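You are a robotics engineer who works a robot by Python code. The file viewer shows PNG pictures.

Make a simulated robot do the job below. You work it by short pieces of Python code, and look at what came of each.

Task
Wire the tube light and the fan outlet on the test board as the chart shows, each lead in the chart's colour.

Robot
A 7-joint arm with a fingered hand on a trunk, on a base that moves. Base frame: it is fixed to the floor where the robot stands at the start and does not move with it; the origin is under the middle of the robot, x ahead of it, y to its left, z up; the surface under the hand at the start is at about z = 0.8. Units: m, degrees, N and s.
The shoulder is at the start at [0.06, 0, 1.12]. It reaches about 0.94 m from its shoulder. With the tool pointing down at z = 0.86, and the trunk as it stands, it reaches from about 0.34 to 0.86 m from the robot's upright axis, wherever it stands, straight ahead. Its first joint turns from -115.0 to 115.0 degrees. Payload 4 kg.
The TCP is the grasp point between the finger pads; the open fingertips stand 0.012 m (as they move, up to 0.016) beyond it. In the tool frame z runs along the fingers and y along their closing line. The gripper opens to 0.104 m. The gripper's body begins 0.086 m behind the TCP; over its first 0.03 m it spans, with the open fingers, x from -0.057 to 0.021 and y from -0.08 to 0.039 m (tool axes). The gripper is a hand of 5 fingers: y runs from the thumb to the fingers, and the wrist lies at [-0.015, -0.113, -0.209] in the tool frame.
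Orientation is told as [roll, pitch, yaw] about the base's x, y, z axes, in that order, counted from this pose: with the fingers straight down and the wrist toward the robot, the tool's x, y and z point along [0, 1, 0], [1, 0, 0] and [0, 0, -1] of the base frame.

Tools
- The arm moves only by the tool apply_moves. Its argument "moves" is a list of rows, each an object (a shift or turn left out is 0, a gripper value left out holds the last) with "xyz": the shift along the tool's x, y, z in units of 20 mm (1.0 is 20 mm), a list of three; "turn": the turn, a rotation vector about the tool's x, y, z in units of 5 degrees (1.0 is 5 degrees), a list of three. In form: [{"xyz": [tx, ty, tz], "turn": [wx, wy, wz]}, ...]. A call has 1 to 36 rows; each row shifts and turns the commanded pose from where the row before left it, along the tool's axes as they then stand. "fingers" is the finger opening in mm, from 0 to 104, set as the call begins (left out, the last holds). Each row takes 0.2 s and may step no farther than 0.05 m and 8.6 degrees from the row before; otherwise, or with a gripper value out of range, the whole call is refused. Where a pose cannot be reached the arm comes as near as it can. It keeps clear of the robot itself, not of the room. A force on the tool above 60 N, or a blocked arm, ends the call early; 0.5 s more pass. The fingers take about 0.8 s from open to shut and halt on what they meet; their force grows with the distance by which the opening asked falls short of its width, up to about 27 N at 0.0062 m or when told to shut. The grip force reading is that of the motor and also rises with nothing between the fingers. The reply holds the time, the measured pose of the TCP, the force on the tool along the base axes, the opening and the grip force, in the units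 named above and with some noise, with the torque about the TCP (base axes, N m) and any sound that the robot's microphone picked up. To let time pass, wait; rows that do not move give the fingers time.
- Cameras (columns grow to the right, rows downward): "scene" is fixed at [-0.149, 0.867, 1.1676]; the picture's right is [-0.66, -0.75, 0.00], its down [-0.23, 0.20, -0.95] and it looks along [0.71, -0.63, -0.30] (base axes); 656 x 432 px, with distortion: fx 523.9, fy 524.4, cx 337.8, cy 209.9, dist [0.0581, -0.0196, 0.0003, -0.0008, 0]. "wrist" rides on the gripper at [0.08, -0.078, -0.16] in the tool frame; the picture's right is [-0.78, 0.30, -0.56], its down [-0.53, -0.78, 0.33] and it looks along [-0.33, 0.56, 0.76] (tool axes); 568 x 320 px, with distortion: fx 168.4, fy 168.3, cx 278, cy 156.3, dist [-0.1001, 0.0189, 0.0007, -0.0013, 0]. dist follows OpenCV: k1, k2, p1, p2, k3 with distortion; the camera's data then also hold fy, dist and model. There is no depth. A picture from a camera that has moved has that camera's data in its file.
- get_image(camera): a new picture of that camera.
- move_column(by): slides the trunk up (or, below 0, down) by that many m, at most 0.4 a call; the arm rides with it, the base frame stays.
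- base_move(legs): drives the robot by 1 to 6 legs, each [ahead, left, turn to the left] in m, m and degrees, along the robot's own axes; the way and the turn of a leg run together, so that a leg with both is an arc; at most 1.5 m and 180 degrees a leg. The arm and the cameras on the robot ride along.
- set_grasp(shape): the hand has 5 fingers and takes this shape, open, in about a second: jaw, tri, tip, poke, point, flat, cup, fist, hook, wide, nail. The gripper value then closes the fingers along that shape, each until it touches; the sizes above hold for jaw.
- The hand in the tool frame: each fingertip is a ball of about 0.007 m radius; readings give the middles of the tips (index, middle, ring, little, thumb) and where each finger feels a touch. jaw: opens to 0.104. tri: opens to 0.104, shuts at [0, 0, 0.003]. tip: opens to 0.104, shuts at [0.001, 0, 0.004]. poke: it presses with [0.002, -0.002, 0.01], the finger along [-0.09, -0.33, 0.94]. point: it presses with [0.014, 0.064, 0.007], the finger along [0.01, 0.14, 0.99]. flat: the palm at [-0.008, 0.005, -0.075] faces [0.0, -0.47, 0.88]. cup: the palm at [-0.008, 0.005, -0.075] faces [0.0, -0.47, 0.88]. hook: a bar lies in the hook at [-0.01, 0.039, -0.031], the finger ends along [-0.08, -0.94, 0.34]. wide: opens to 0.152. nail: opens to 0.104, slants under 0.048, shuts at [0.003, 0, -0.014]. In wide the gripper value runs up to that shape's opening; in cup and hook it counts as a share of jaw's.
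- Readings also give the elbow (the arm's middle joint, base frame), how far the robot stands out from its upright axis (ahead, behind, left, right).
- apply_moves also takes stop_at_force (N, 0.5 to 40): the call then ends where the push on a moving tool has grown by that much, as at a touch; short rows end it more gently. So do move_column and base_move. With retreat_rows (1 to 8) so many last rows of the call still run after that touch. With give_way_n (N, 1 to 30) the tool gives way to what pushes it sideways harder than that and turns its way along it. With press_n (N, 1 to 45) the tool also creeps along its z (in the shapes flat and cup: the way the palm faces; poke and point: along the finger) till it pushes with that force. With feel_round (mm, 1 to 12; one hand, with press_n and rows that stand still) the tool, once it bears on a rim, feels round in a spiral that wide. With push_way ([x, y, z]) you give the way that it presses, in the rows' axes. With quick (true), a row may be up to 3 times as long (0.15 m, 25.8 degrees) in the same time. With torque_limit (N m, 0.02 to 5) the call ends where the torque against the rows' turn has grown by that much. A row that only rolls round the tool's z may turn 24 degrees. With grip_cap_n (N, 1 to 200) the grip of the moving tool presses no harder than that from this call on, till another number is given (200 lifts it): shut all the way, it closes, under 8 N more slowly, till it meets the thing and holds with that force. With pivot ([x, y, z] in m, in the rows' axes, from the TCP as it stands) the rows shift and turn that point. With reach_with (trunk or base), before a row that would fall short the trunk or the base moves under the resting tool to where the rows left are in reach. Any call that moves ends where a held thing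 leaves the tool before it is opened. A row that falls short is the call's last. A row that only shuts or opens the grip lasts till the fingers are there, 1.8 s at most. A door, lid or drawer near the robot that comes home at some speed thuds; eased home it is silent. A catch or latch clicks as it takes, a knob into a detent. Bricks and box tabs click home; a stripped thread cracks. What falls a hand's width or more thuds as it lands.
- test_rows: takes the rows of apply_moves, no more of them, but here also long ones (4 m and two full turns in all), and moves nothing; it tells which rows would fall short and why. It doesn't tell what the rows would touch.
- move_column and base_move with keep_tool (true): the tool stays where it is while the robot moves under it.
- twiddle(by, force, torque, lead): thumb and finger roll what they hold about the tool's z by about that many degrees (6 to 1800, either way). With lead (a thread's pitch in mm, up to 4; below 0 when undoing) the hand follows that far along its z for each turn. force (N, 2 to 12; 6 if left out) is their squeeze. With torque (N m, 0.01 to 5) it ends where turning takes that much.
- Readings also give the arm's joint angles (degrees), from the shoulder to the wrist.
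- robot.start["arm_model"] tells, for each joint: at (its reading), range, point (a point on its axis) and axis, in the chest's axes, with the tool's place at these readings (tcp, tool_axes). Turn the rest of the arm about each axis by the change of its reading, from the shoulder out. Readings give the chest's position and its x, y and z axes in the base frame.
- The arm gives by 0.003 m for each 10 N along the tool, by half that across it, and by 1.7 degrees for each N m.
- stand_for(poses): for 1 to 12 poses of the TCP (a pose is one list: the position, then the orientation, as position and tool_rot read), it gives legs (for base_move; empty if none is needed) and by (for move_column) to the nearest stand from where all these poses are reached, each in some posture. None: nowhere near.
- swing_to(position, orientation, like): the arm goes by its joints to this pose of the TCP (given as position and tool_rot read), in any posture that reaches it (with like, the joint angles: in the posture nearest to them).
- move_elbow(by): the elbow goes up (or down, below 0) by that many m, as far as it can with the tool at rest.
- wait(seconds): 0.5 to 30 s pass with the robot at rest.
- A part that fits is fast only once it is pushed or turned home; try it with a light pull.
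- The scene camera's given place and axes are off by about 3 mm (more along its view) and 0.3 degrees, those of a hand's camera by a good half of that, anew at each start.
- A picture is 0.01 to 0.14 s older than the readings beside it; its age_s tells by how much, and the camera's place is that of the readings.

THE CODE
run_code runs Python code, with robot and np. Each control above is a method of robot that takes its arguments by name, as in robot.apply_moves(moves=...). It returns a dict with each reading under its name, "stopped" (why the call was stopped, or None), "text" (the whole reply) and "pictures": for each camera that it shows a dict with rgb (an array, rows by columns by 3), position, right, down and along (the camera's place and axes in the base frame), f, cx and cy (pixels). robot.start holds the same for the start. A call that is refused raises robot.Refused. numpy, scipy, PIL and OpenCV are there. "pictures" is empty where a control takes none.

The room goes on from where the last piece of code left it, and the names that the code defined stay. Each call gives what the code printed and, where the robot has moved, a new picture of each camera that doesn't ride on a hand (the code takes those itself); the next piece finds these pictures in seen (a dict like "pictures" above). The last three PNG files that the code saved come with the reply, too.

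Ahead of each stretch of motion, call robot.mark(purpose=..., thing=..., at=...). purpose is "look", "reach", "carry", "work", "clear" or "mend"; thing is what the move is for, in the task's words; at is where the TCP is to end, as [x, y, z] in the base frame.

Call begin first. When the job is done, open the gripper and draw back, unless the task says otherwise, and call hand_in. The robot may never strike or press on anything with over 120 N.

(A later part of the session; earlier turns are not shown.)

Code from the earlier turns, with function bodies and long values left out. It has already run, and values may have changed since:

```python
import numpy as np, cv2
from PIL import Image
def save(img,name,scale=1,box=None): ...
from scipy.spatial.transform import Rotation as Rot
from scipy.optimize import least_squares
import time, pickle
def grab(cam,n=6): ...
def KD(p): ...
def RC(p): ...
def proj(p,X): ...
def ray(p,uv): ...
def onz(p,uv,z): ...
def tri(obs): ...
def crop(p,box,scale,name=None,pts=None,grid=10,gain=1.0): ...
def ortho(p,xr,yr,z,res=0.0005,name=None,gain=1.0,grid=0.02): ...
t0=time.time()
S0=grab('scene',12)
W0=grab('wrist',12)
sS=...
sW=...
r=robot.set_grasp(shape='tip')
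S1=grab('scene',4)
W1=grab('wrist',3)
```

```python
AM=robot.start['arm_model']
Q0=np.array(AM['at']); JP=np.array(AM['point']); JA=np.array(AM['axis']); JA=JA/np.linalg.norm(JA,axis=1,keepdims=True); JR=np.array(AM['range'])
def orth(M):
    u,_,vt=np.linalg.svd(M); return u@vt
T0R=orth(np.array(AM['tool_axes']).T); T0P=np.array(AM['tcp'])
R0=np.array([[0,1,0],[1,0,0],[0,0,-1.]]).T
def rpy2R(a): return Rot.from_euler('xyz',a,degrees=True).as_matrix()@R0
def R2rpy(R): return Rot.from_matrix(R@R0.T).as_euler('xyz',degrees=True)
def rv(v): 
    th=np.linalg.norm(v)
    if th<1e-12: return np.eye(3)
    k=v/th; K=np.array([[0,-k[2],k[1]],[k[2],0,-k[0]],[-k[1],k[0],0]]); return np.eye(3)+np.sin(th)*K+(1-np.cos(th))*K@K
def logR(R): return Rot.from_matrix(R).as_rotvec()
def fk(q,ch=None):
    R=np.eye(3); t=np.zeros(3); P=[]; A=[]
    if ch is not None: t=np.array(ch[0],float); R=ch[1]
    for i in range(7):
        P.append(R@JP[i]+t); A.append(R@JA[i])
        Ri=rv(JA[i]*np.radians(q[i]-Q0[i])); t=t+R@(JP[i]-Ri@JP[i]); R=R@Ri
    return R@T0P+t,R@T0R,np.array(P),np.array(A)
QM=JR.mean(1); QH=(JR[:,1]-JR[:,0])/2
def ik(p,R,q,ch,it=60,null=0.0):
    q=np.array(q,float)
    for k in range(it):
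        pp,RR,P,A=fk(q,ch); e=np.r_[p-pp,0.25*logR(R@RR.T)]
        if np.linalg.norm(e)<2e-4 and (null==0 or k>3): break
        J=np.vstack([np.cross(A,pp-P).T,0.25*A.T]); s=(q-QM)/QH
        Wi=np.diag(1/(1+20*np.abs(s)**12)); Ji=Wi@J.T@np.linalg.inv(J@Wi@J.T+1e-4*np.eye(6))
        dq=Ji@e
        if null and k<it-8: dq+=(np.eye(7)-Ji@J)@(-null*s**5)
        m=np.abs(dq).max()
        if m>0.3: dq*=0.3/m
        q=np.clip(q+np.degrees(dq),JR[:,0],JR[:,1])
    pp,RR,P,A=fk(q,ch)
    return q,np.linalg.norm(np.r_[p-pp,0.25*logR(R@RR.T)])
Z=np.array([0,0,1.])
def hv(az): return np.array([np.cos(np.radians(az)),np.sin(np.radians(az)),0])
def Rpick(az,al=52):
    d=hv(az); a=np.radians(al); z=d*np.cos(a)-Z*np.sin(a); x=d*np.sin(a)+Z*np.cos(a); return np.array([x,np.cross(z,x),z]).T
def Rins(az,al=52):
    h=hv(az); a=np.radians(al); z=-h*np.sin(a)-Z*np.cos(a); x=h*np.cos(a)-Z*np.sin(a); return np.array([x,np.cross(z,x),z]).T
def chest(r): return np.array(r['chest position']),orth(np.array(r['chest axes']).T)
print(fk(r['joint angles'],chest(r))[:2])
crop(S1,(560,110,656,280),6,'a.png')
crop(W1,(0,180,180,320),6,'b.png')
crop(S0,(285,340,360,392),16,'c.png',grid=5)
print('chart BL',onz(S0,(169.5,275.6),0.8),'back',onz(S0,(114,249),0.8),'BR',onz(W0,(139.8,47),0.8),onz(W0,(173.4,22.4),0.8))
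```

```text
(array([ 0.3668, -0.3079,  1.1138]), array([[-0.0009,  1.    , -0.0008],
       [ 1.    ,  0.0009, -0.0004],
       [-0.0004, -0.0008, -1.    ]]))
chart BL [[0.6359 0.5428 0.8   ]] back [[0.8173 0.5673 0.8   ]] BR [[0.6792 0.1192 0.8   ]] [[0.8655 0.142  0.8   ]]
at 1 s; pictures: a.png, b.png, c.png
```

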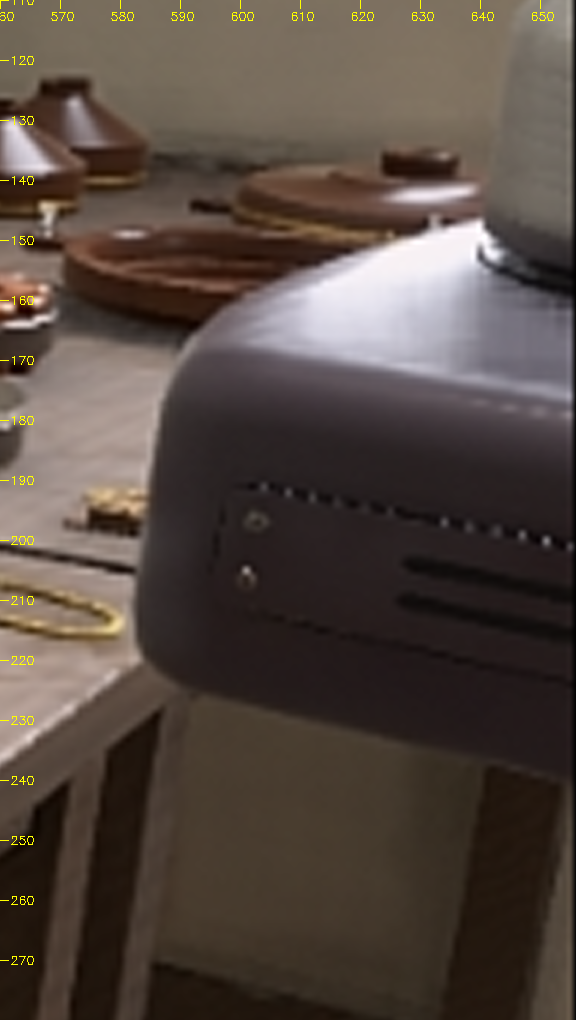

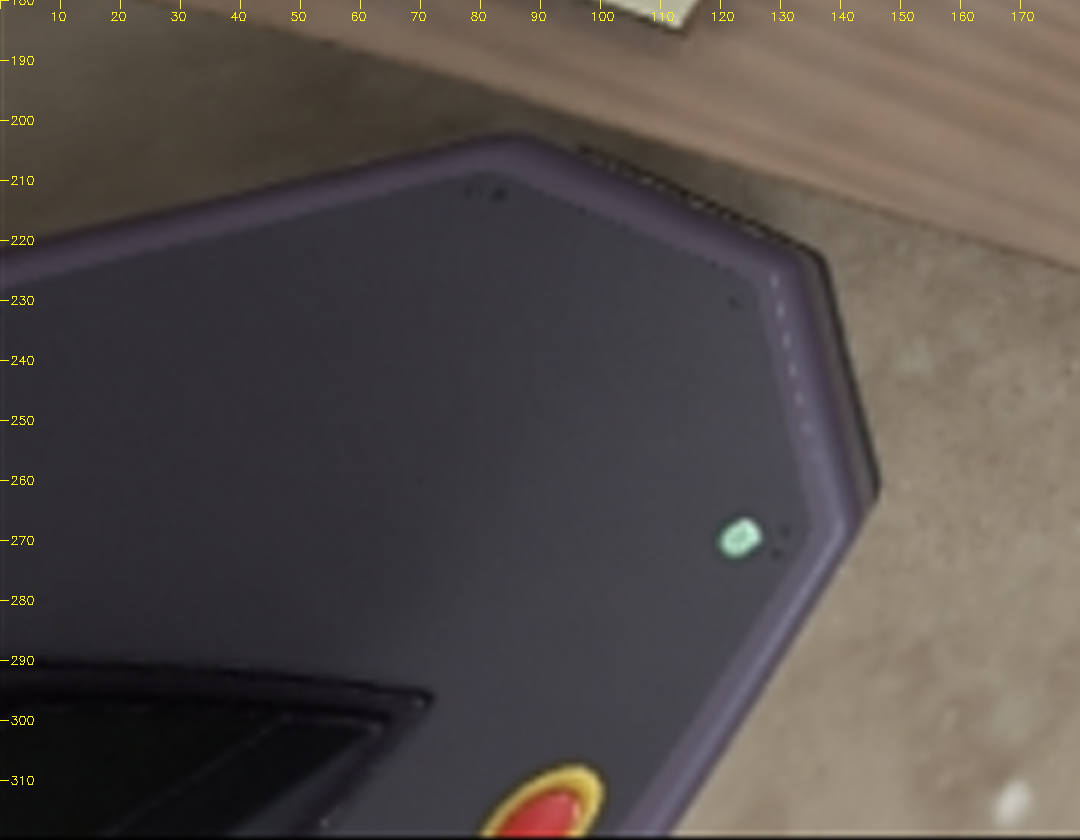

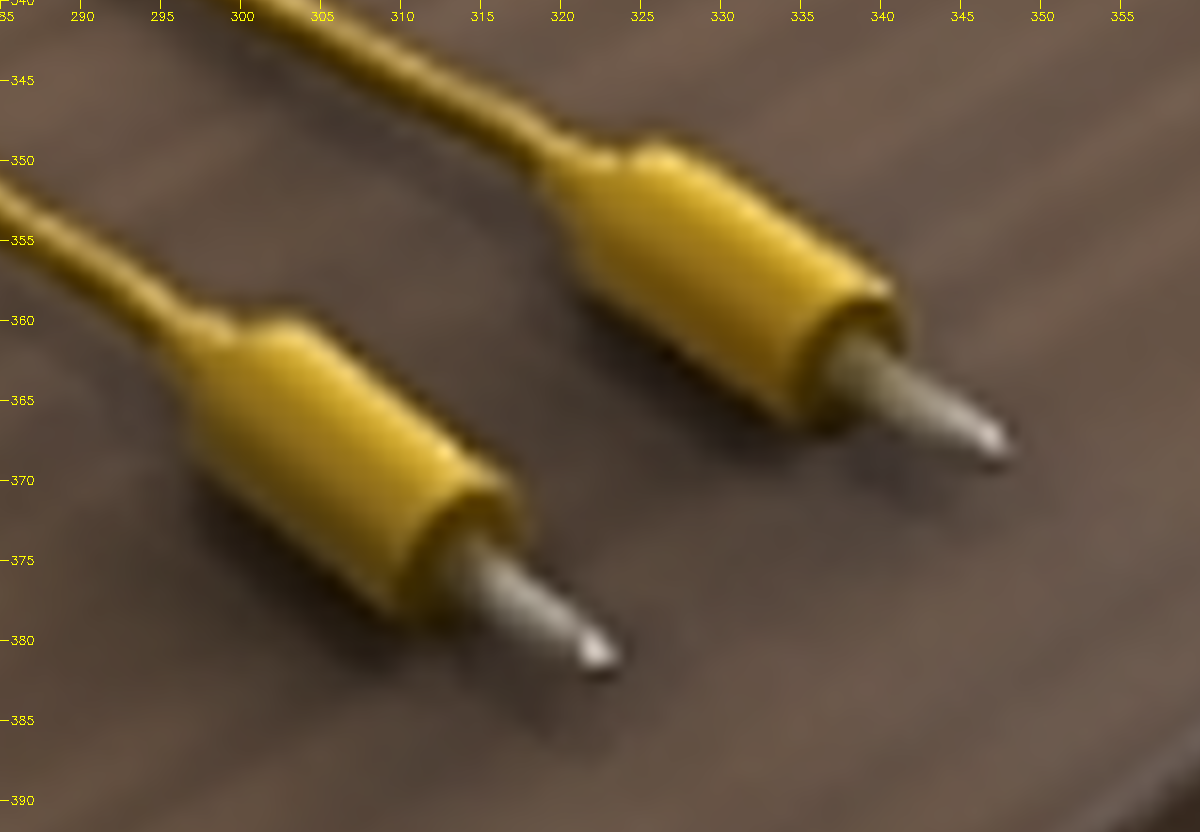

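```python
P=onz(S0,[(323.3,381.3),(313.7,374.8),(301.3,364.7),(296.3,360.7)],0.807); print(P,np.linalg.norm(np.diff(P,axis=0),axis=1))
d=np.linalg.norm(P[1]-S0['position']); print('mm/px',(P[1]-S0['position'])@S0['along']/524*1000)
P=onz(S0,[(348,368),(338,362.6),(324.2,353.5),(319,350.3)],0.807); print(P,np.linalg.norm(np.diff(P,axis=0),axis=1))
SK={k:onz(S0,v,0.827)[0] for k,v in sS.items()}
for k in SK: print(k,SK[k], onz(W0,sW[k],0.827)[0] if k in sW else '')
ch=chest(r); qc=np.array(r['joint angles'])
def scan(p,R,ch,n=40,seed=0):
    rng=np.random.default_rng(seed); out=[]
    for i in range(n):
        q,e=ik(p,R,qc if i==0 else QM+QH*rng.uniform(-.8,.8,7),ch,null=0.3)
        if e<1e-3 and not any(np.abs(q-o).max()<35 for o in out): out.append(q)
    return out
for nm,p,R in [('blueR pick',(0.455,-0.135,0.807),Rpick(186)),('ins19 h180',(0.56,0.035,0.845),Rins(180)),('ins19 h225',(0.56,0.035,0.845),Rins(225)),('ins19 h-90',(0.56,0.035,0.845),Rins(270)),('pick -Y',(0.5,-0.15,0.807),Rpick(270)),('pick +X',(0.46,-0.275,0.807),Rpick(0))]:
    print(nm,R2rpy(R))
    for q in scan(np.array(p),R,ch,20): print('   ',np.round(q),'elbow',fk(q,ch)[2][3],'wrist',fk(q,ch)[2][5])
```

```text
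[[0.2392 0.5436 0.807 ]
 [0.2557 0.544  0.807 ]
 [0.2806 0.5425 0.807 ]
 [0.2911 0.542  0.807 ]] [0.0165 0.025  0.0104]
mm/px 1.1481631908476495
[[0.2392 0.506  0.807 ]
 [0.255  0.5075 0.807 ]
 [0.2805 0.5074 0.807 ]
 [0.2901 0.5077 0.807 ]] [0.0159 0.0254 0.0096]
1 [0.3345 0.3654 0.827 ] 
2 [0.309  0.3266 0.827 ] 
3 [0.3221 0.2226 0.827 ] 
4 [0.3343 0.1363 0.827 ] 
5 [0.3498 0.018  0.827 ] [0.3411 0.0142 0.827 ]
6 [ 0.3557 -0.0341  0.827 ] [ 0.3483 -0.0403  0.827 ]
7 [0.3895 0.3319 0.827 ] 
8 [0.4013 0.2424 0.827 ] 
9 [0.4092 0.187  0.827 ] 
10 [0.421  0.0886 0.827 ] [0.4127 0.0834 0.827 ]
11 [0.4609 0.3307 0.827 ] 
12 [0.4791 0.1826 0.827 ] [0.471  0.1768 0.827 ]
13 [0.4851 0.0584 0.827 ] [0.477  0.0509 0.827 ]
14 [ 0.4786 -0.044   0.827 ] [ 0.47   -0.0512  0.827 ]
15 [0.5445 0.3832 0.827 ] 
16 [0.5289 0.3146 0.827 ] 
17 [0.5397 0.221  0.827 ] [0.5305 0.2136 0.827 ]
18 [0.5509 0.1326 0.827 ] [0.5424 0.1244 0.827 ]
19 [0.5631 0.0381 0.827 ] [0.5553 0.0304 0.827 ]
20 [ 0.5974 -0.0241  0.827 ] [ 0.5884 -0.0306  0.827 ]
blueR pick [38.  0. 96.]
    [ 36.  79.  27.  57.  -6.  94. -99.] elbow [ 0.3379 -0.2023  1.185 ] wrist [ 0.6065 -0.2331  0.9627]
    [   8.   80.  -31.   57. -137. -103.   55.] elbow [ 0.4011 -0.0504  1.1792] wrist [ 0.6066 -0.2332  0.9627]
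    [  50.   94.   66.   57.  138. -103.  100.] elbow [ 0.2841 -0.2672  1.0942] wrist [ 0.6066 -0.2332  0.9626]
ins19 h180 [-52.   0.  90.]
    [  64.   83.   59.  115.  -19.   -6. -139.] elbow [ 0.2144 -0.3106  1.166 ] wrist [ 0.4044 -0.0784  0.9857]
    [  77.  125.   86.  115. -113.   41.  -77.] elbow [ 0.1251 -0.2792  0.9202] wrist [ 0.4044 -0.0786  0.9856]
    [ 53.  70.  46. 115. -66. -19. -81.] elbow [ 0.2552 -0.2633  1.2427] wrist [ 0.4043 -0.0784  0.9856]
    [ -9.  58. -25. 115. -56. -71. -42.] elbow [0.3517 0.0474 1.3079] wrist [ 0.4043 -0.0784  0.9856]
    [ 23.  55.  12. 115. 114.  47. 123.] elbow [ 0.3216 -0.1124  1.324 ] wrist [ 0.4044 -0.0785  0.9856]
    [ 71.  99.  71. 115.  64. -17. 125.] elbow [ 0.1708 -0.327   1.0647] wrist [ 0.4044 -0.0787  0.9856]
    [ 55.  71.  48. 115. 116.  17.  96.] elbow [ 0.2499 -0.2712  1.2336] wrist [ 0.4043 -0.0785  0.9856]
ins19 h225 [-52.   0. 135.]
    [  63.  118.   97.   86.  -61.   74. -140.] elbow [ 0.2024 -0.2751  0.9584] wrist [ 0.5301 -0.1552  0.9857]
    [  5.  64. -19.  86.  74.  84. 142.] elbow [ 0.3741 -0.0286  1.2721] wrist [ 0.5302 -0.1553  0.9856]
    [  20.   62.    3.   86. -122.  -72.  -32.] elbow [ 0.3512 -0.1066  1.2825] wrist [ 0.5301 -0.1553  0.9857]
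    [ 63. 114.  93.  86. 124. -71.  38.] elbow [ 0.2049 -0.2847  0.9783] wrist [ 0.5301 -0.1554  0.9855]
ins19 h-90 [-52.   0. 180.]
    [ 15.  79.   9.  48.  24. 105. 148.] elbow [ 0.3911 -0.0887  1.19  ] wrist [ 0.6735 -0.1206  0.9856]
    [   8.   78.   -7.   48. -143. -108.  -38.] elbow [ 0.3992 -0.0483  1.1908] wrist [ 0.6734 -0.1207  0.9856]
    [  35.   99.   80.   48.  143. -108.   -3.] elbow [ 0.3423 -0.1994  1.0676] wrist [ 0.6734 -0.1207  0.9856]
pick -Y [ 38.   0. 180.]
    [  15.   74.   25.   69.  -51.   93. -141.] elbow [ 0.3848 -0.0888  1.2154] wrist [ 0.6135 -0.0094  0.9626]
    [-35. 112. -93.  69.  62. 100. 156.] elbow [0.3256 0.1875 0.9912] wrist [ 0.6135 -0.0094  0.9626]
    [ -35.  103.  -81.   69. -130.  -92.  -19.] elbow [0.3398 0.1945 1.0412] wrist [ 0.6133 -0.0094  0.9627]
    [ 15.  74.  24.  69. 129. -93.  38.] elbow [ 0.3849 -0.0871  1.2164] wrist [ 0.6133 -0.0095  0.9628]
pick +X [ 38.   0. -90.]
    [ 83.  83.  53. 121.  20. -69.  -8.] elbow [ 0.1003 -0.3447  1.1651] wrist [ 0.3195 -0.1616  0.9628]
    [-41. 130. -78. 121. 157.  57.  18.] elbow [0.2598 0.1765 0.894 ] wrist [ 0.3195 -0.1615  0.9627]
    [  45.   58.   14.  121. -158.   53. -142.] elbow [ 0.2685 -0.2117  1.3053] wrist [ 0.3194 -0.1615  0.9626]
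    [-17.  80. -50. 121.  -5. -41. 125.] elbow [0.3889 0.1023 1.1822] wrist [ 0.3195 -0.1615  0.9627]
    [  90.   93.   60.  121. -164.   73.  159.] elbow [ 0.0578 -0.3492  1.0997] wrist [ 0.3195 -0.1615  0.9627]
    [ -45.  143.  -83.  121.  -22.  -62. -148.] elbow [0.2087 0.1471 0.8401] wrist [ 0.3194 -0.1615  0.9626]
    [ 41.  57.   9. 121.  21. -52.  42.] elbow [ 0.282  -0.1938  1.3092] wrist [ 0.3195 -0.1615  0.9627]
    [  2.  64. -31. 121.   9. -42.  88.] elbow [ 0.3743 -0.0109  1.2738] wrist [ 0.3195 -0.1615  0.9627]
at 1 s; pictures: none, as the robot has not moved
```

```python
tcp=np.array(r['position'])
def ony(p,uv,y):
    v=ray(p,uv)[0]; t=(y-p['position'][1])/v[1]; return p['position']+v*t
tips=np.array(r['fingertips'])
pt=proj(S1,tcp+tips@R0.T); print(pt)
off=np.mean([pt[0]-(558.5,69.5),pt[4]-(614.3,70.5)],0); print(off)
for nm,uv,xt in [('idx tip',(558.5,69.5),0.0),('idx dip',(560.5,63),0.003),('idx pip',(565,51.5),0.006),('idx mcp',(574,30),0.012),('mid pip',(571.5,55),-0.009),('mid dip',(585.5,56),-0.009),('mid tip',(597.5,45.5),-0.009),('ring/lit dip',(594.5,53),-0.04),('th tip',(614.3,70.5),0),('th ip',(612,60.5),0),('th mcp',(609.5,44),0.003)]:
    X=ony(S1,np.array(uv)+off,tcp[1]+xt); print(nm,R0.T@(X-tcp))
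crop(S1,(545,20,630,80),16,'a.png',pts=pt-off,gain=1.8)
crop(W1,(240,120,350,260),8,'b.png',pts=proj(W1,tcp+tips@R0.T),gain=1.8)
```

```text
[[562.2002  70.5091]
 [595.426   48.1837]
 [601.9834  44.7221]
 [604.7036  41.7278]
 [618.6504  71.3386]]
[4.0253 0.9238]
idx tip [-0.      0.0571  0.0031]
idx dip [ 0.003   0.0531 -0.0108]
idx pip [ 0.006   0.0452 -0.0348]
idx mcp [ 0.012   0.0295 -0.0778]
mid pip [-0.009   0.0372 -0.0273]
mid dip [-0.009   0.0071 -0.0255]
mid tip [-0.009  -0.0142 -0.0465]
ring/lit dip [-0.04    0.0028 -0.031 ]
th tip [-0.     -0.0588  0.002 ]
th ip [-0.     -0.0512 -0.0174]
th mcp [ 0.003  -0.0423 -0.0494]
at 1 s; pictures: a.png, b.png
```

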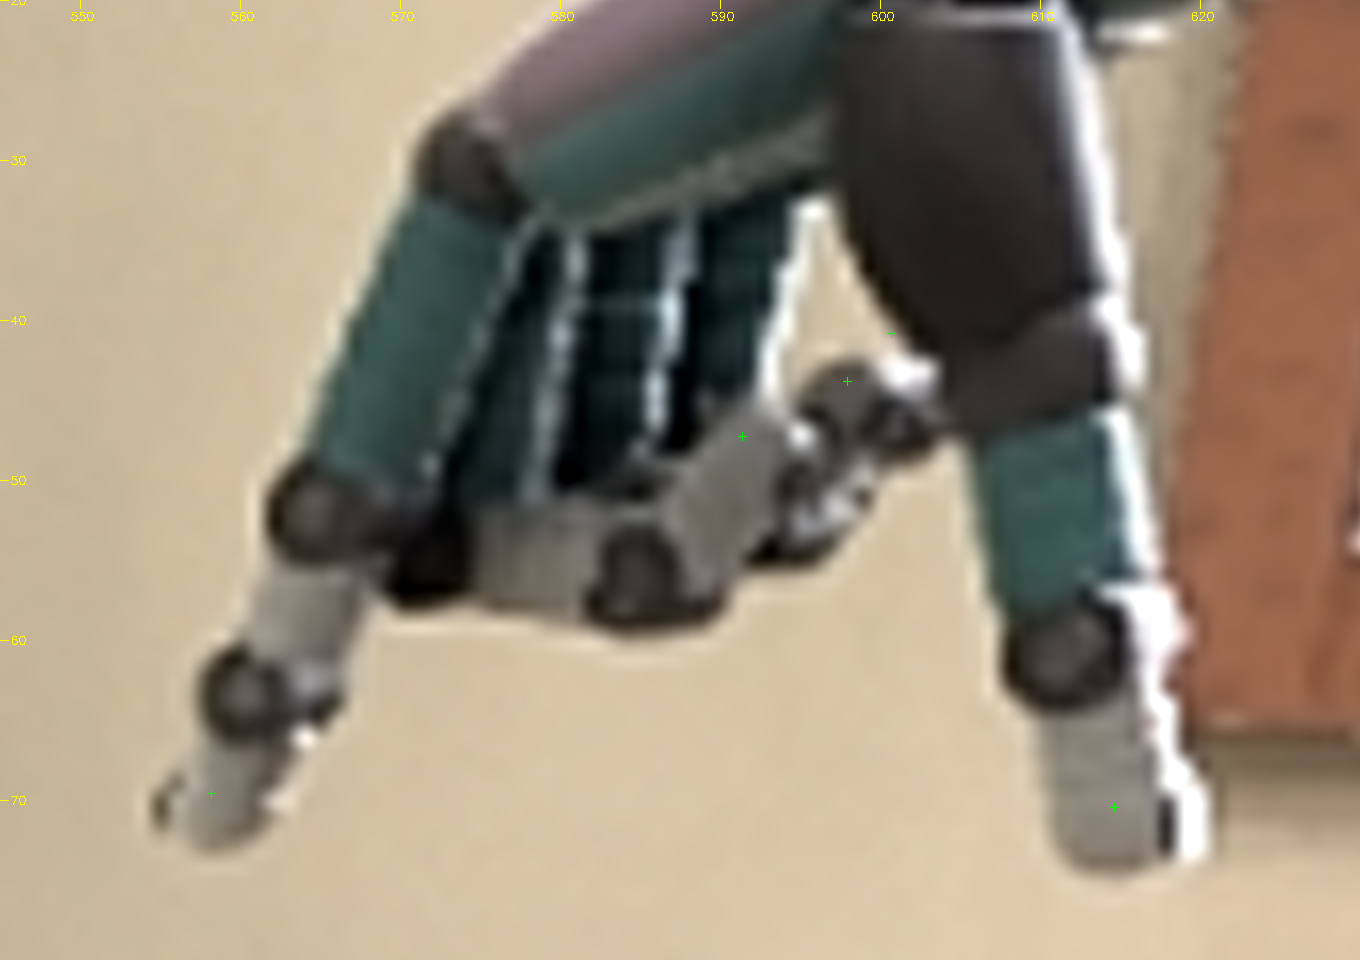

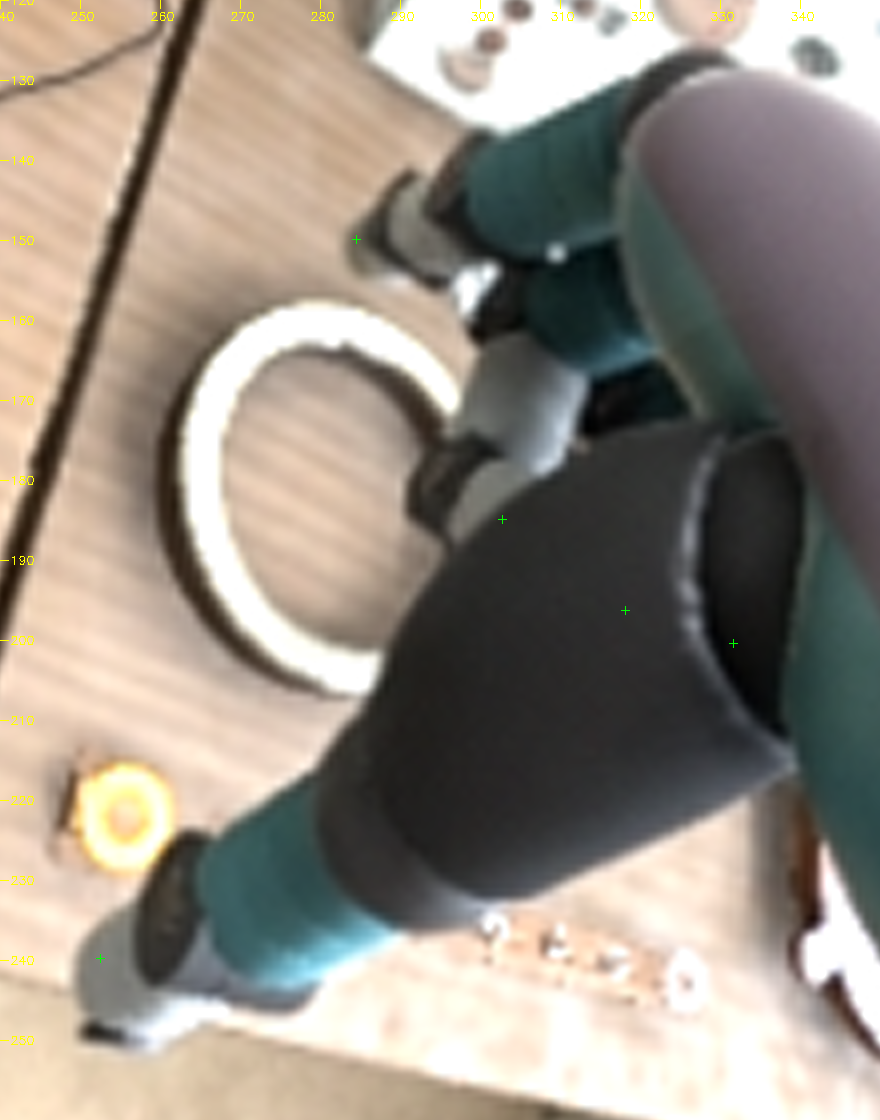

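```python
from scipy.interpolate import PchipInterpolator
from scipy.spatial.transform import RotationSpline, Slerp
class St: pass
st=St(); st.r=r; st.log=[]; st.views=[]; st.cmd=None
GP=np.array([0,0,0.005])   # pinch point in the tool frame
def pose(r=None):
    r=r or st.r; return np.array(r['position']),rpy2R(r['tool_rot'])
def gpose(r=None):
    p,R=pose(r); return p+R@GP,R
def path(wps,v=0.04,w=7.5,start=None,ease=True,smooth=0.25):
    """wps: list of (pinch point,R). returns list of poses, corners rounded"""
    pts=[start or gpose()]+[(np.array(a,float),b) for a,b in wps]
    dense=[pts[0]]
    for (a,Ra),(b,Rb) in zip(pts[:-1],pts[1:]):
        dr=logR(Rb@Ra.T); c=max(np.linalg.norm(b-a)/v,np.degrees(np.linalg.norm(dr))/w); n=max(1,int(np.ceil(c*10)))
        for i in range(1,n+1): dense.append((a+(b-a)*i/n,rv(dr*i/n)@Ra))
    P=np.array([d[0] for d in dense]); Q=Rot.from_matrix([d[1] for d in dense]).as_quat()
    for i in range(1,len(Q)):
        if Q[i]@Q[i-1]<0: Q[i]*=-1
    if len(wps)>1:
        for _ in range(int(smooth*200)):
            P[1:-1]=(P[:-2]+2*P[1:-1]+P[2:])/4; Q[1:-1]=(Q[:-2]+2*Q[1:-1]+Q[2:])/4
    Rs=Rot.from_quat(Q)
    ds=np.maximum(np.linalg.norm(np.diff(P,axis=0),axis=1)/v,np.degrees((Rs[1:]*Rs[:-1].inv()).magnitude())/w)+1e-9
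    s=np.r_[0,np.cumsum(ds)]; L=s[-1]
    n=max(1,int(np.ceil(L+(1.0 if ease and L>1 else 0))))
    wt=np.ones(n)
    if ease and n>2: wt[0]=wt[-1]=0.5
    u=np.clip(np.cumsum(wt)/wt.sum()*L,0,L)
    sl=Slerp(s,Rs)
    return [(np.array([np.interp(x,s,P[:,k]) for k in range(3)]),sl(x).as_matrix()) for x in u]
def rows(poses,start=None):
    g,R=start or gpose(); p=g-R@GP; out=[]
    for g2,R2 in poses:
        p2=g2-R2@GP
        out.append({'xyz':[float(x) for x in R.T@(p2-p)/0.02],'turn':[float(x) for x in np.degrees(logR(R.T@R2))/5]}); p,R=p2,R2
    return out
def brief(r):
    g,R=gpose(r); ft=np.array(r['fingertips'])
    print('t',r['t'],'G',g,'rpy',r['tool_rot'],'F',r['wrist_force'],'T',r['wrist_torque'],'gap',r['finger_gap'],r['grasp_force'],'q',r['joint angles'],'stop:',r['stopped'])
    known=('t:','position','tool_rot','wrist_force','wrist_torque','finger_gap','grasp_force','shape','fingertips','joint angles','elbow','trunk travel','robot x','stands out','chest')
    ex=[l for l in r['text'].split('\n') if not l.startswith(known)]
    if ex: print('   ',' | '.join(ex))
def mv(rw,**kw):
    r=robot.apply_moves(moves=rw,**kw); st.r=r; st.log.append({k:v for k,v in r.items() if k!='pictures'}); brief(r); return r
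def go(wps,v=0.04,w=7.5,smooth=0.25,**kw):
    ps=path(wps,v,w,smooth=smooth); rw=rows(ps)
    for i in range(0,len(rw),36):
        r=mv(rw[i:i+36],**kw)
        if r['stopped']: break
    g,R=gpose(); print('    err mm',(g-ps[-1][0])*1000,'deg',np.degrees(logR(R@ps[-1][1].T)))
    return r
def sim(poses,q=None,ch=None,show=True):
    q=np.array(st.r['joint angles'] if q is None else q,float); ch=ch or chest(st.r); out=[]
    for g,R in poses:
        q,e=ik(g-R@GP,R,q,ch,it=14,null=0.05); out.append(np.r_[q,e*1000])
    out=np.array(out)
    if show: print('sim n',len(out),'end',np.round(out[-1]),'min',np.round(out.min(0)),'max',np.round(out.max(0)))
    return out
def test(wps,**kw):
    ps=path(wps,**kw); sim(ps); rw=rows(ps)
    if len(rw)>36: rw=rows(ps[1::2]+([ps[-1]] if len(ps)%2 else []))
    t=robot.test_rows(moves=rw); print(t['text']); return t
def look(nw=3,ns=2):
    W=grab('wrist',nw); S=grab('scene',ns) if ns else None
    st.W=W; st.S=S; st.views.append(dict(W=W,S=S,r={k:v for k,v in st.r.items() if k!='pictures'})); return len(st.views)-1
st.views.append(dict(W=W1,S=S0,r={k:v for k,v in r.items() if k!='pictures'}))
print(onz(W0,[(160,157.6),(162.8,152),(167.6,143.8),(175.8,164),(178.3,158.8),(182.4,150.4)],0.806))
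Rp=Rpick(186,50); g1=np.array([0.452,-0.131,0.807])
test([(g1+[0.01,0,0.06],Rp)])
```

```text
[[ 0.4221 -0.1372  0.806 ]
 [ 0.4379 -0.1338  0.806 ]
 [ 0.4629 -0.1298  0.806 ]
 [ 0.4278 -0.1761  0.806 ]
 [ 0.4428 -0.1734  0.806 ]
 [ 0.4682 -0.1687  0.806 ]]
sim n 15 end [ 36.  74.  30.  57.  -6. 101. -95.   0.] min [ 36.  13.  29.  57.  -6.  51. -95.   0.] max [ 84.  74.  31. 104.  32. 101. -77.   0.]
every row is in reach
fingertips at the last pose, as now bent (base frame): [[0.456, -0.074, 0.871], [0.499, -0.131, 0.9], [0.516, -0.134, 0.895], [0.529, -0.133, 0.892], [0.469, -0.19, 0.871]]
at 1 s; pictures: scene
```

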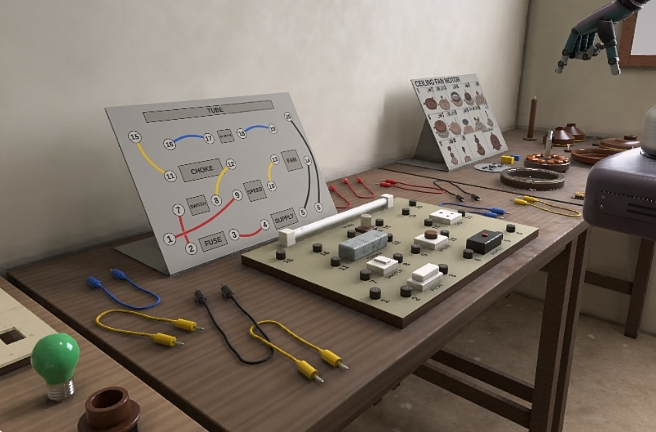

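```python
robot.mark(purpose='reach',thing='blue lead, first plug',at=[0.452,-0.131,0.81])
go([(g1+[0.012,0,0.065],Rp)],fingers=26)
print(st.r['fingertips'],st.r['elbow'],st.r['chest position'])
i=look(4,3)
def tipsW(r=None):
    r=r or st.r; p,R=pose(r); return p+np.array(r['fingertips'])@R.T
crop(st.W,(0,0,568,320),2.6,'a.png',grid=50,pts=proj(st.W,tipsW()[[0,4]]))
crop(st.S,(400,90,560,240),7,'b.png',pts=proj(st.S,tipsW()[[0,4]]))
```

```text
t 4.8 G [ 0.4642 -0.131   0.8746] rpy [40.2, -0.2, 95.9] F [-1.0, -0.2, 1.0] T [0.03, 0.02, 0.0] gap 0.0269 0.1 q [37.1, 73.8, 31.8, 57.5, -6.6, 101.2, -93.4] stop: None
    joints allow a turn about the tool's z of: [240.0, -20.0]
    err mm [ 0.1884 -0.0185  2.581 ] deg [ 0.1782  0.2197 -0.0997]
[[0.0, 0.0197, 0.0035], [-0.0091, -0.0035, -0.047], [-0.0251, -0.0074, -0.0549], [-0.0368, -0.0081, -0.0622], [-0.0003, -0.0214, 0.0031]] [0.3277, -0.205, 1.2183] [0.0015, -0.0001, 1.1192]
at 5 s; pictures: scene, a.png, b.png
```

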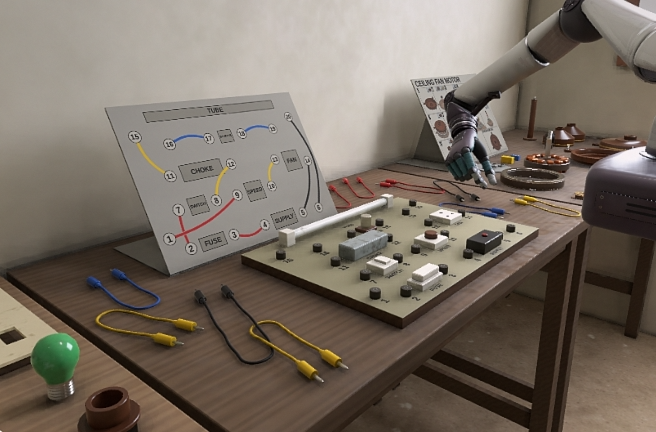

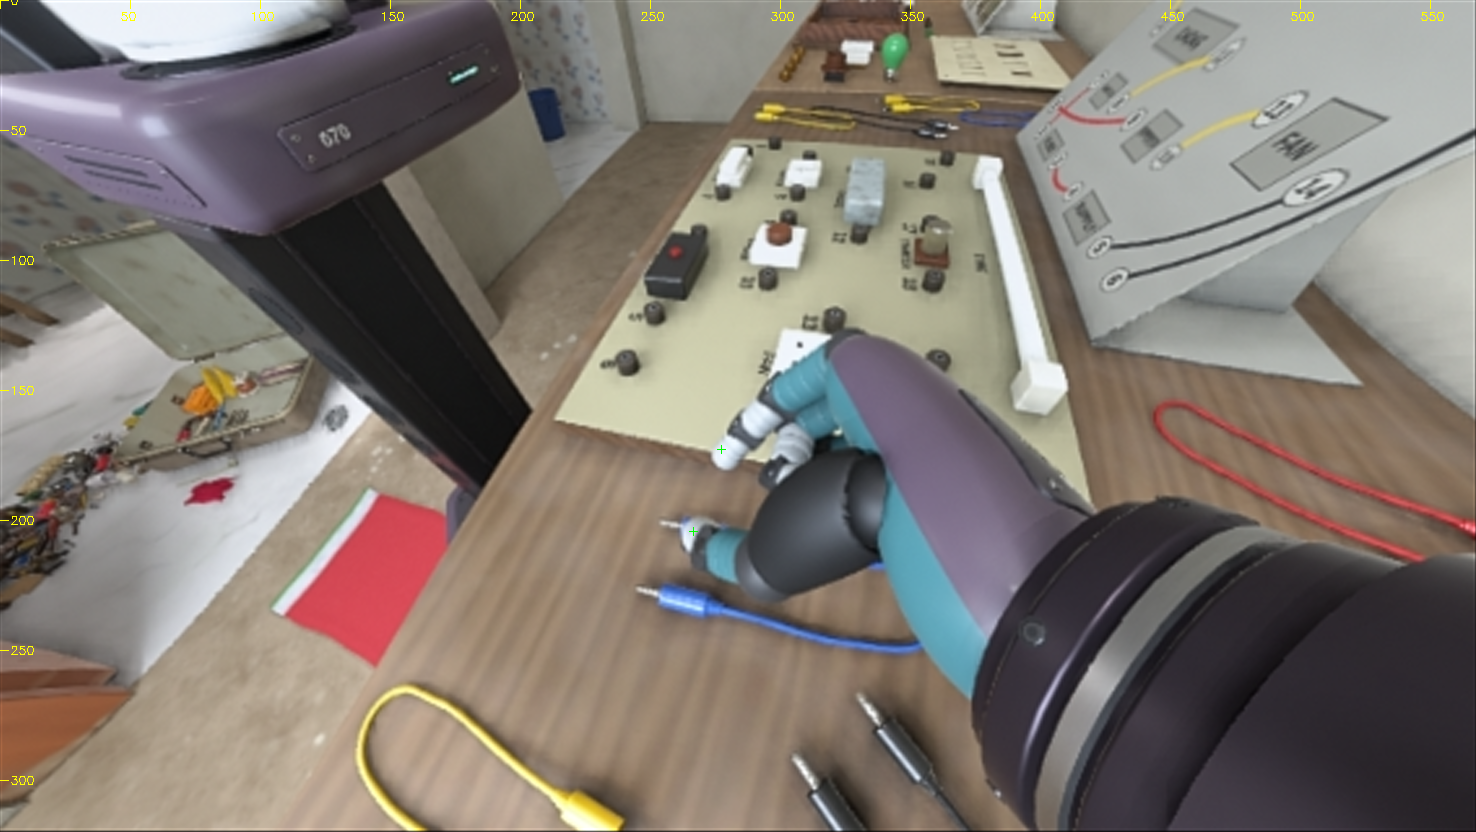

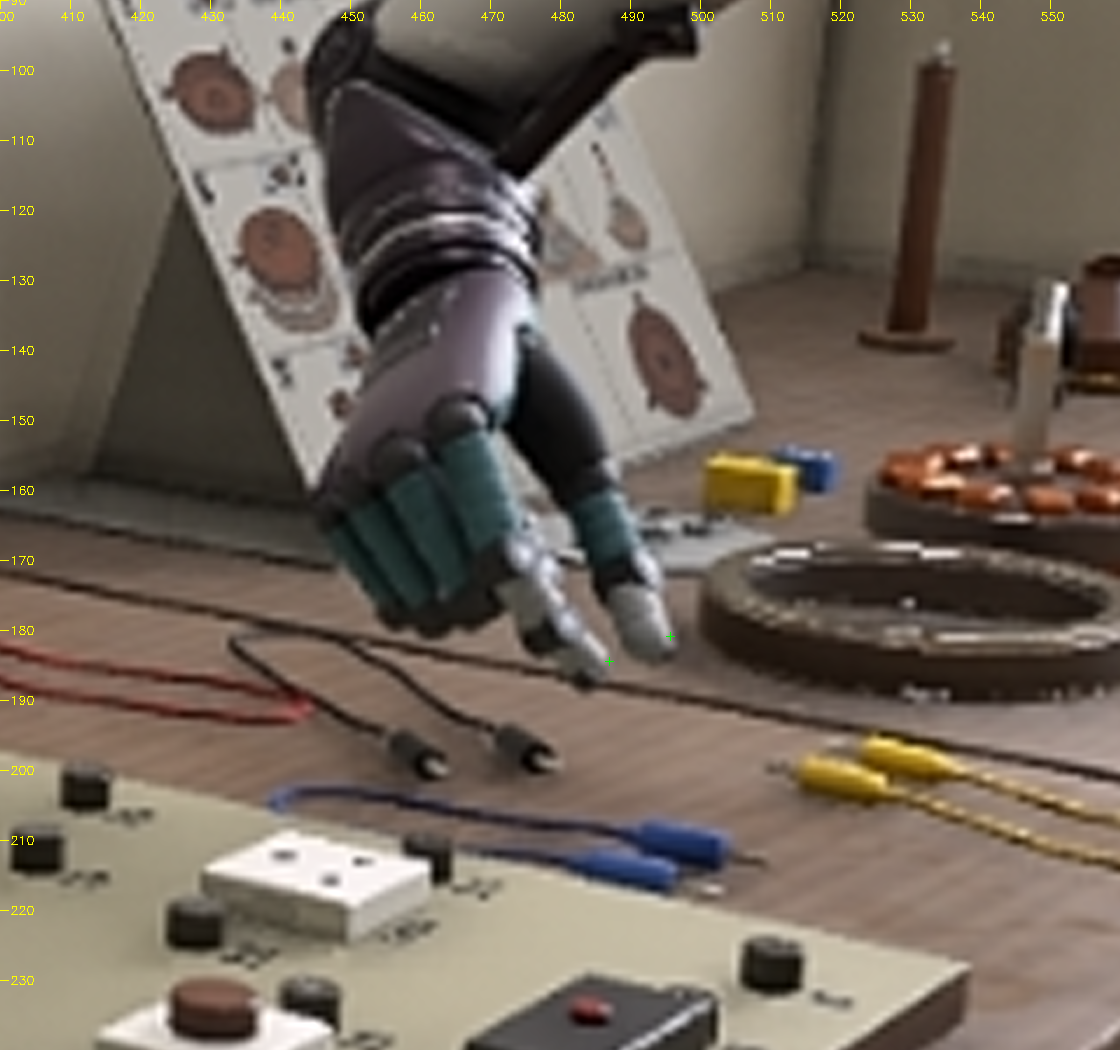

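```python
W2=st.W; S2=st.S
crop(W2,(205,45,415,170),7.5,'a.png')
crop(W2,(230,160,370,320),7.5,'b.png')
```

```text
at 5 s; pictures: a.png, b.png
```

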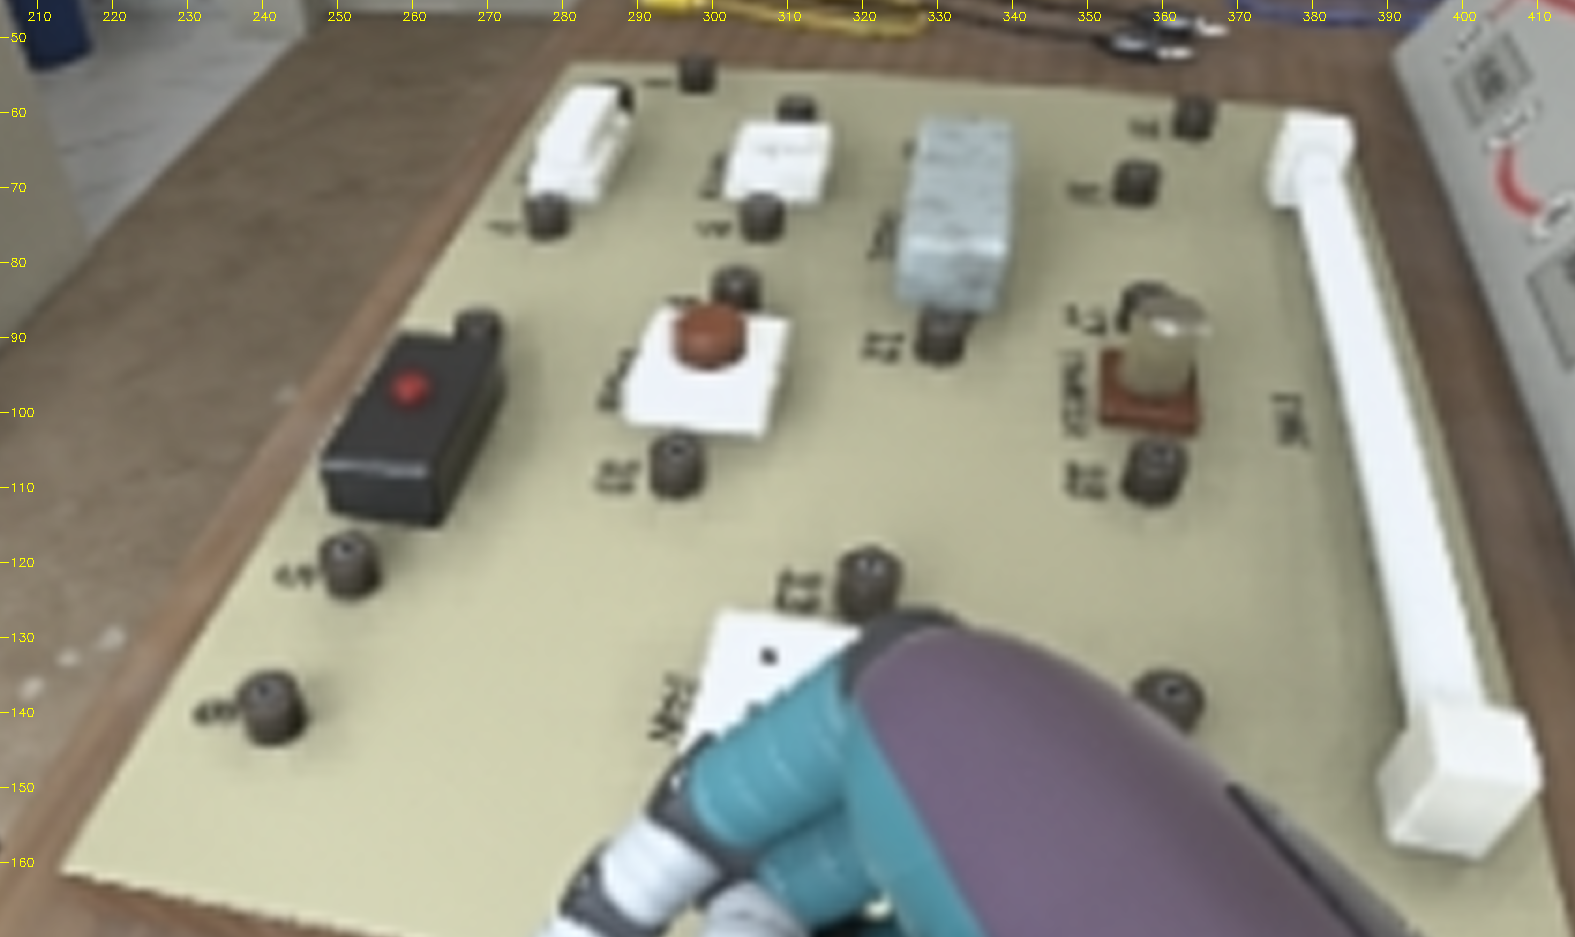

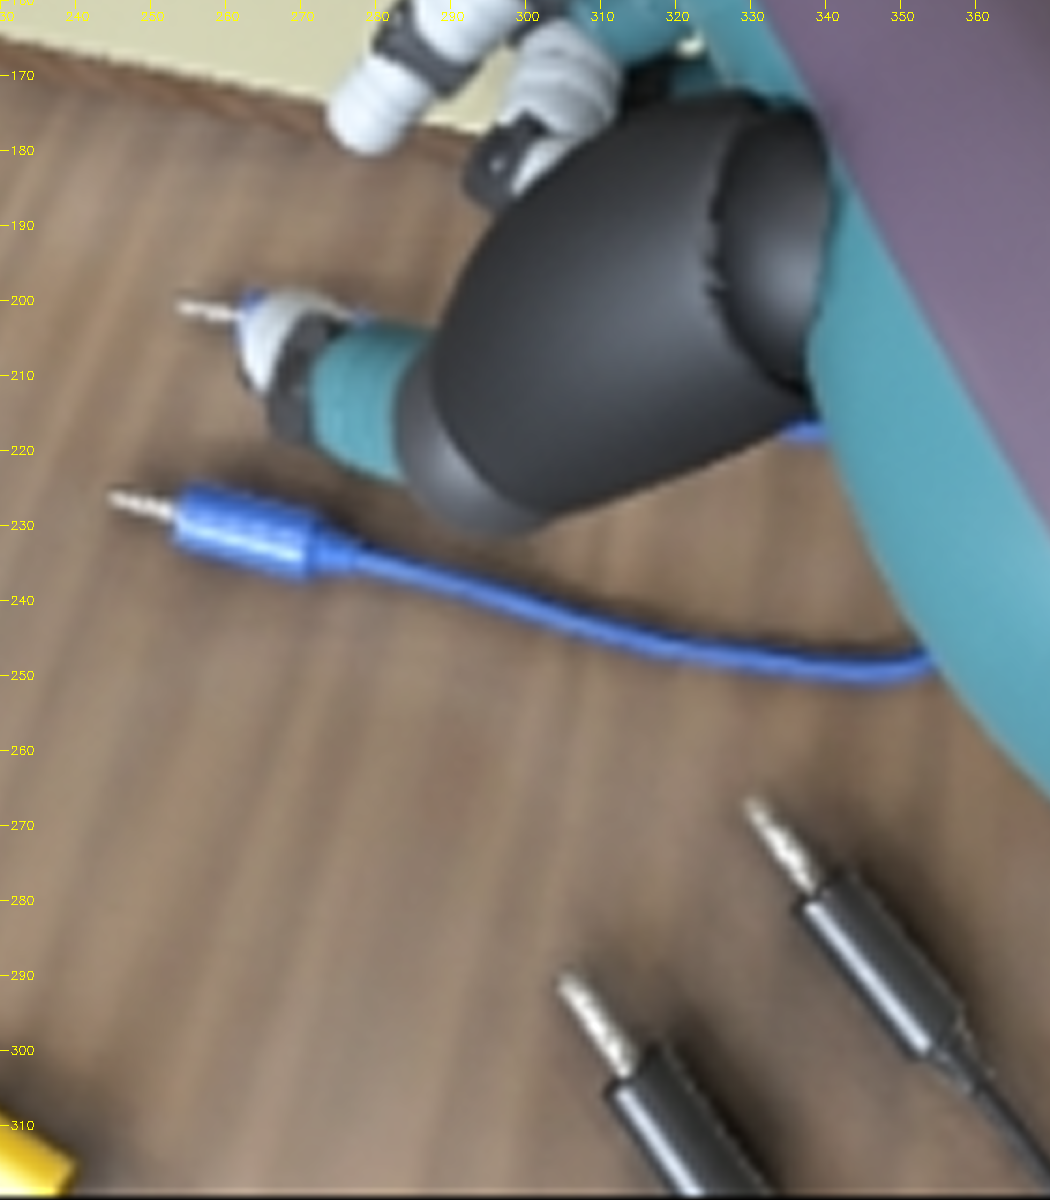

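```python
OBS=[]  # (view index, cam, name, uv, sigma)
def addobs(vi,cam,d,s=0.4):
    for k,uv in d.items(): OBS.append((vi,cam,k,np.array(uv,float),s))
addobs(0,'S',sS,0.35); addobs(0,'W',sW)
addobs(0,'S',{'cFR':(538.8,228),'cBR':(396.6,197),'cFL':(402.2,318),'cBL':(240.6,255),'pA':(502.6,217.4),'pB':(509.3,212.8),'pK1':(463.6,200),'pK2':(479.5,199)},0.5)
addobs(0,'W',{'cFR':(113.2,184.8),'cBR':(187.4,83.4),'pA':(160,157.6),'pB':(175.8,164),'pK1':(203,130.6),'pK2':(209.4,142.8)},0.5)
addobs(1,'W',{1:(297.9,53.8),3:(277.9,72.3),4:(268.7,88.1),5:(251.3,118.1),6:(240.7,137.1),7:(311.3,59.1),8:(306.6,72.5),9:(303.1,82.3),10:(295.3,105),12:(330.6,88.5),13:(321,120.5),15:(364.5,59.4),16:(356.9,67.9),18:(359.5,105.7),19:(361.4,137.3)},0.35)
addobs(1,'W',{'cFR':(213,161.3),'cFL':(280.6,53.4),'pA':(253.7,200.7),'pB':(244.5,226.1),'pK1':(329.7,266.7),'pK2':(304.9,290)},0.5)
addobs(1,'W',{'f0':(279.1,175.6),'f4':(268.3,205.5)},0.8); addobs(0,'W',{'f0':(287.5,151.5),'f4':(255.5,242)},1.2)
addobs(0,'S',{'f0':(558.5,69.5),'f4':(614.3,70.5)},0.6); addobs(1,'S',{'f0':(483.3,184.3),'f4':(492.5,180.8)},0.6)
st.views[0]['W']=W0
CAL={'W':np.zeros(6),'S':np.zeros(6)}
def adj(p,d):
    R=RC(p); q=dict(p); R2=(R.T@rv(d[:3])).T
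    q['position']=p['position']+R.T@d[3:]; q['right'],q['down'],q['along']=R2; return q
def cW(p): return adj(p,CAL['W'])
def cS(p): return adj(p,CAL['S'])
PT={k:SK[k][:2].copy() for k in SK}; ZZ={'s':0.826,'c':0.813,'p':0.806}
def bundle(show=True):
    names=sorted({o[2] for o in OBS if not str(o[2]).startswith('f')},key=str)
    kind=lambda k:'s' if isinstance(k,int) else k[0]
    for o in OBS:
        if o[2] in names and o[2] not in PT: PT[o[2]]=onz(st.views[o[0]][o[1]],o[3],ZZ[kind(o[2])])[0][:2]
    vs=sorted({o[0] for o in OBS if o[1]=='W'})
    x0=np.r_[CAL['W'],CAL['S'],[ZZ[k] for k in 'scp'],np.concatenate([PT[k] for k in names]),np.zeros(6*len(vs))]
    n0=15+2*len(names); idx={k:15+2*i for i,k in enumerate(names)}
    groups={}
    for o in OBS: groups.setdefault((o[0],o[1]),[]).append(o)
    def f(x,raw=False):
        res=[]; rr=[]
        for (vi,cam),os in groups.items():
            c=adj(st.views[vi][cam],x[:6] if cam=='W' else x[6:12])
            if cam=='W': j=n0+6*vs.index(vi); c=adj(c,x[j:j+6])
            X=[tipsW(st.views[vi]['r'])[int(o[2][1])] if str(o[2]).startswith('f') else np.r_[x[idx[o[2]]:idx[o[2]]+2],x[12+'scp'.index(kind(o[2]))]] for o in os]
            e=proj(c,X)-np.array([o[3] for o in os]); res.append((e/np.array([[o[4]] for o in os])).ravel()); rr+=[(vi,cam,o[2],np.round(a,1)) for o,a in zip(os,e)]
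        if raw: return rr
        res+= [x[:3]/np.radians(0.3),x[3:6]/0.002,x[6:9]/np.radians(0.4),x[9:12]/0.004,x[n0:]/np.tile(np.r_[[np.radians(0.06)]*3,[0.0004]*3],len(vs))]
        if 'ztab' in ZZ: res.append([(x[14]-ZZ['ztab']-0.006)/0.0005])
        if 'zsock' in ZZ: res.append([(x[12]-ZZ['zsock'])/0.0005])
        return np.concatenate(res)
    s=least_squares(f,x0,x_scale=0.001,loss='soft_l1',f_scale=2); x=s.x
    CAL['W']=x[:6]; CAL['S']=x[6:12]
    for i,k in enumerate('scp'): ZZ[k]=x[12+i]
    for k in names:
        PT[k]=x[idx[k]:idx[k]+2]
        if isinstance(k,int): SK[k]=np.r_[PT[k],ZZ['s']]
    print('rms',np.sqrt(np.mean(s.fun**2)),'W',np.degrees(x[:3]),x[3:6]*1000,'S',np.degrees(x[6:9]),x[9:12]*1000,ZZ)
    if show:
        print([a for a in f(x,True) if np.abs(a[3]).max()>0.75]); print(np.round(x[n0:].reshape(-1,6)*np.r_[[57.3]*3,[1000]*3],2))
bundle()
for k in PT: print(k,PT[k])
```

```text
rms 0.4807029015485751 W [ 0.3199 -0.1332  0.158 ] [-1.9741 -0.4332  0.9734] S [0.0749 0.1497 0.0748] [4.6562 1.4566 1.7974] {'s': np.float64(0.8281441388199464), 'c': np.float64(0.8160527715397299), 'p': np.float64(0.8062687078432041)}
[(0, 'S', 'f0', array([-0. ,  0.8])), (0, 'W', 'f0', array([-0.9, -0.3])), (1, 'W', 'f0', array([ 0.1, -1.4]))]
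[[ 0.   -0.02  0.01 -0.15 -0.08 -0.13]
 [ 0.01  0.01 -0.    0.07  0.07  0.17]]
1 [0.3283 0.3626]
2 [0.3027 0.3243]
3 [0.3159 0.2205]
4 [0.3274 0.1351]
5 [0.3424 0.0177]
6 [ 0.3495 -0.0367]
7 [0.3827 0.3293]
8 [0.3943 0.2402]
9 [0.4014 0.1856]
10 [0.4139 0.0872]
11 [0.454  0.3276]
12 [0.4718 0.1807]
13 [0.4785 0.0554]
14 [ 0.4716 -0.0469]
15 [0.5374 0.3794]
16 [0.5213 0.3115]
17 [0.5319 0.2185]
18 [0.5443 0.1293]
19 [0.5571 0.035 ]
20 [ 0.5895 -0.0264]
cFR [ 0.3219 -0.0969]
cBR [ 0.6596 -0.0525]
cFL [0.2598 0.3795]
cBL [0.5955 0.4225]
pA [ 0.4234 -0.1327]
pB [ 0.4295 -0.1719]
pK1 [ 0.5539 -0.1761]
pK2 [ 0.533  -0.2109]
at 5 s; pictures: none, as the robot has not moved
```

```python
GP=np.array([0,-0.0005,0.0035])
c=cW(W2); print(onz(c,[(253.7,200.7),(262,202.3),(244.5,226.1),(253.7,228.4),(271.3,232.6)],0.806)); print(onz(cW(W0),[(160,157.6),(162.8,152),(167.6,143.8)],0.806))
az=190; tip=np.r_[PT['pA'],0.806]; g=tip-hv(az)*0.030
Rp=Rpick(az,50)
go([(np.r_[g[:2],0.835],Rp),(np.r_[g[:2],0.815],Rp)],v=0.02)
r=go([(np.r_[g[:2],0.804],Rp)],v=0.003,stop_at_force=2.5)
print(tipsW()); 
i=look(3,2)
crop(cW(st.W),(225,150,325,240),10,'a.png',pts=proj(cW(st.W),np.r_[tipsW()[[0,4]],[tip]]))
crop(st.S,(440,170,530,235),10,'b.png')
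```

```text
[[ 0.4234 -0.1325  0.806 ]
 [ 0.4367 -0.13    0.806 ]
 [ 0.4291 -0.1721  0.806 ]
 [ 0.443  -0.1697  0.806 ]
 [ 0.4686 -0.1654  0.806 ]]
[[ 0.4239 -0.1333  0.806 ]
 [ 0.4397 -0.1299  0.806 ]
 [ 0.4647 -0.1259  0.806 ]]
t 6.3 G [ 0.4521 -0.1279  0.8139] rpy [39.7, 0.3, 100.0] F [-0.2, -0.2, 0.0] T [0.02, 0.02, -0.02] gap 0.0269 0.1 q [35.3, 79.2, 30.1, 57.5, -10.4, 96.7, -97.3] stop: None
    joints allow a turn about the tool's z of: [250.0, -20.0]
    err mm [-0.8719 -0.4515 -1.0902] deg [-0.2433 -0.3475  0.0008]
t 7.7 G [ 0.4524 -0.1274  0.8104] rpy [40.2, -0.1, 100.0] F [1.1, -0.8, 0.4] T [0.01, 0.0, -0.01] gap 0.0273 0.0 q [35.1, 80.1, 29.9, 56.5, -10.4, 97.1, -97.6] stop: stopped in row 5: the force on the tool changed by as much as was asked; the commanded pose now lies on the row's line, as far along as the tool got
    touch: [-, -, -, -, [-0.0052, -0.0227, 0.0115]] | joints allow a turn about the tool's z of: [250.0, -20.0] | stopped in row 5: the force on the tool changed by as much as was asked; the commanded pose now lies on the row's line, as far along as the tool got
    err mm [-0.5982  0.0629  6.4258] deg [0.0638 0.2143 0.0002]
[[ 0.4489 -0.1075  0.8105]
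 [ 0.4918 -0.1235  0.8431]
 [ 0.5096 -0.1243  0.8388]
 [ 0.5231 -0.1227  0.8368]
 [ 0.4565 -0.1479  0.8105]]
at 8 s; pictures: scene, a.png, b.png
```

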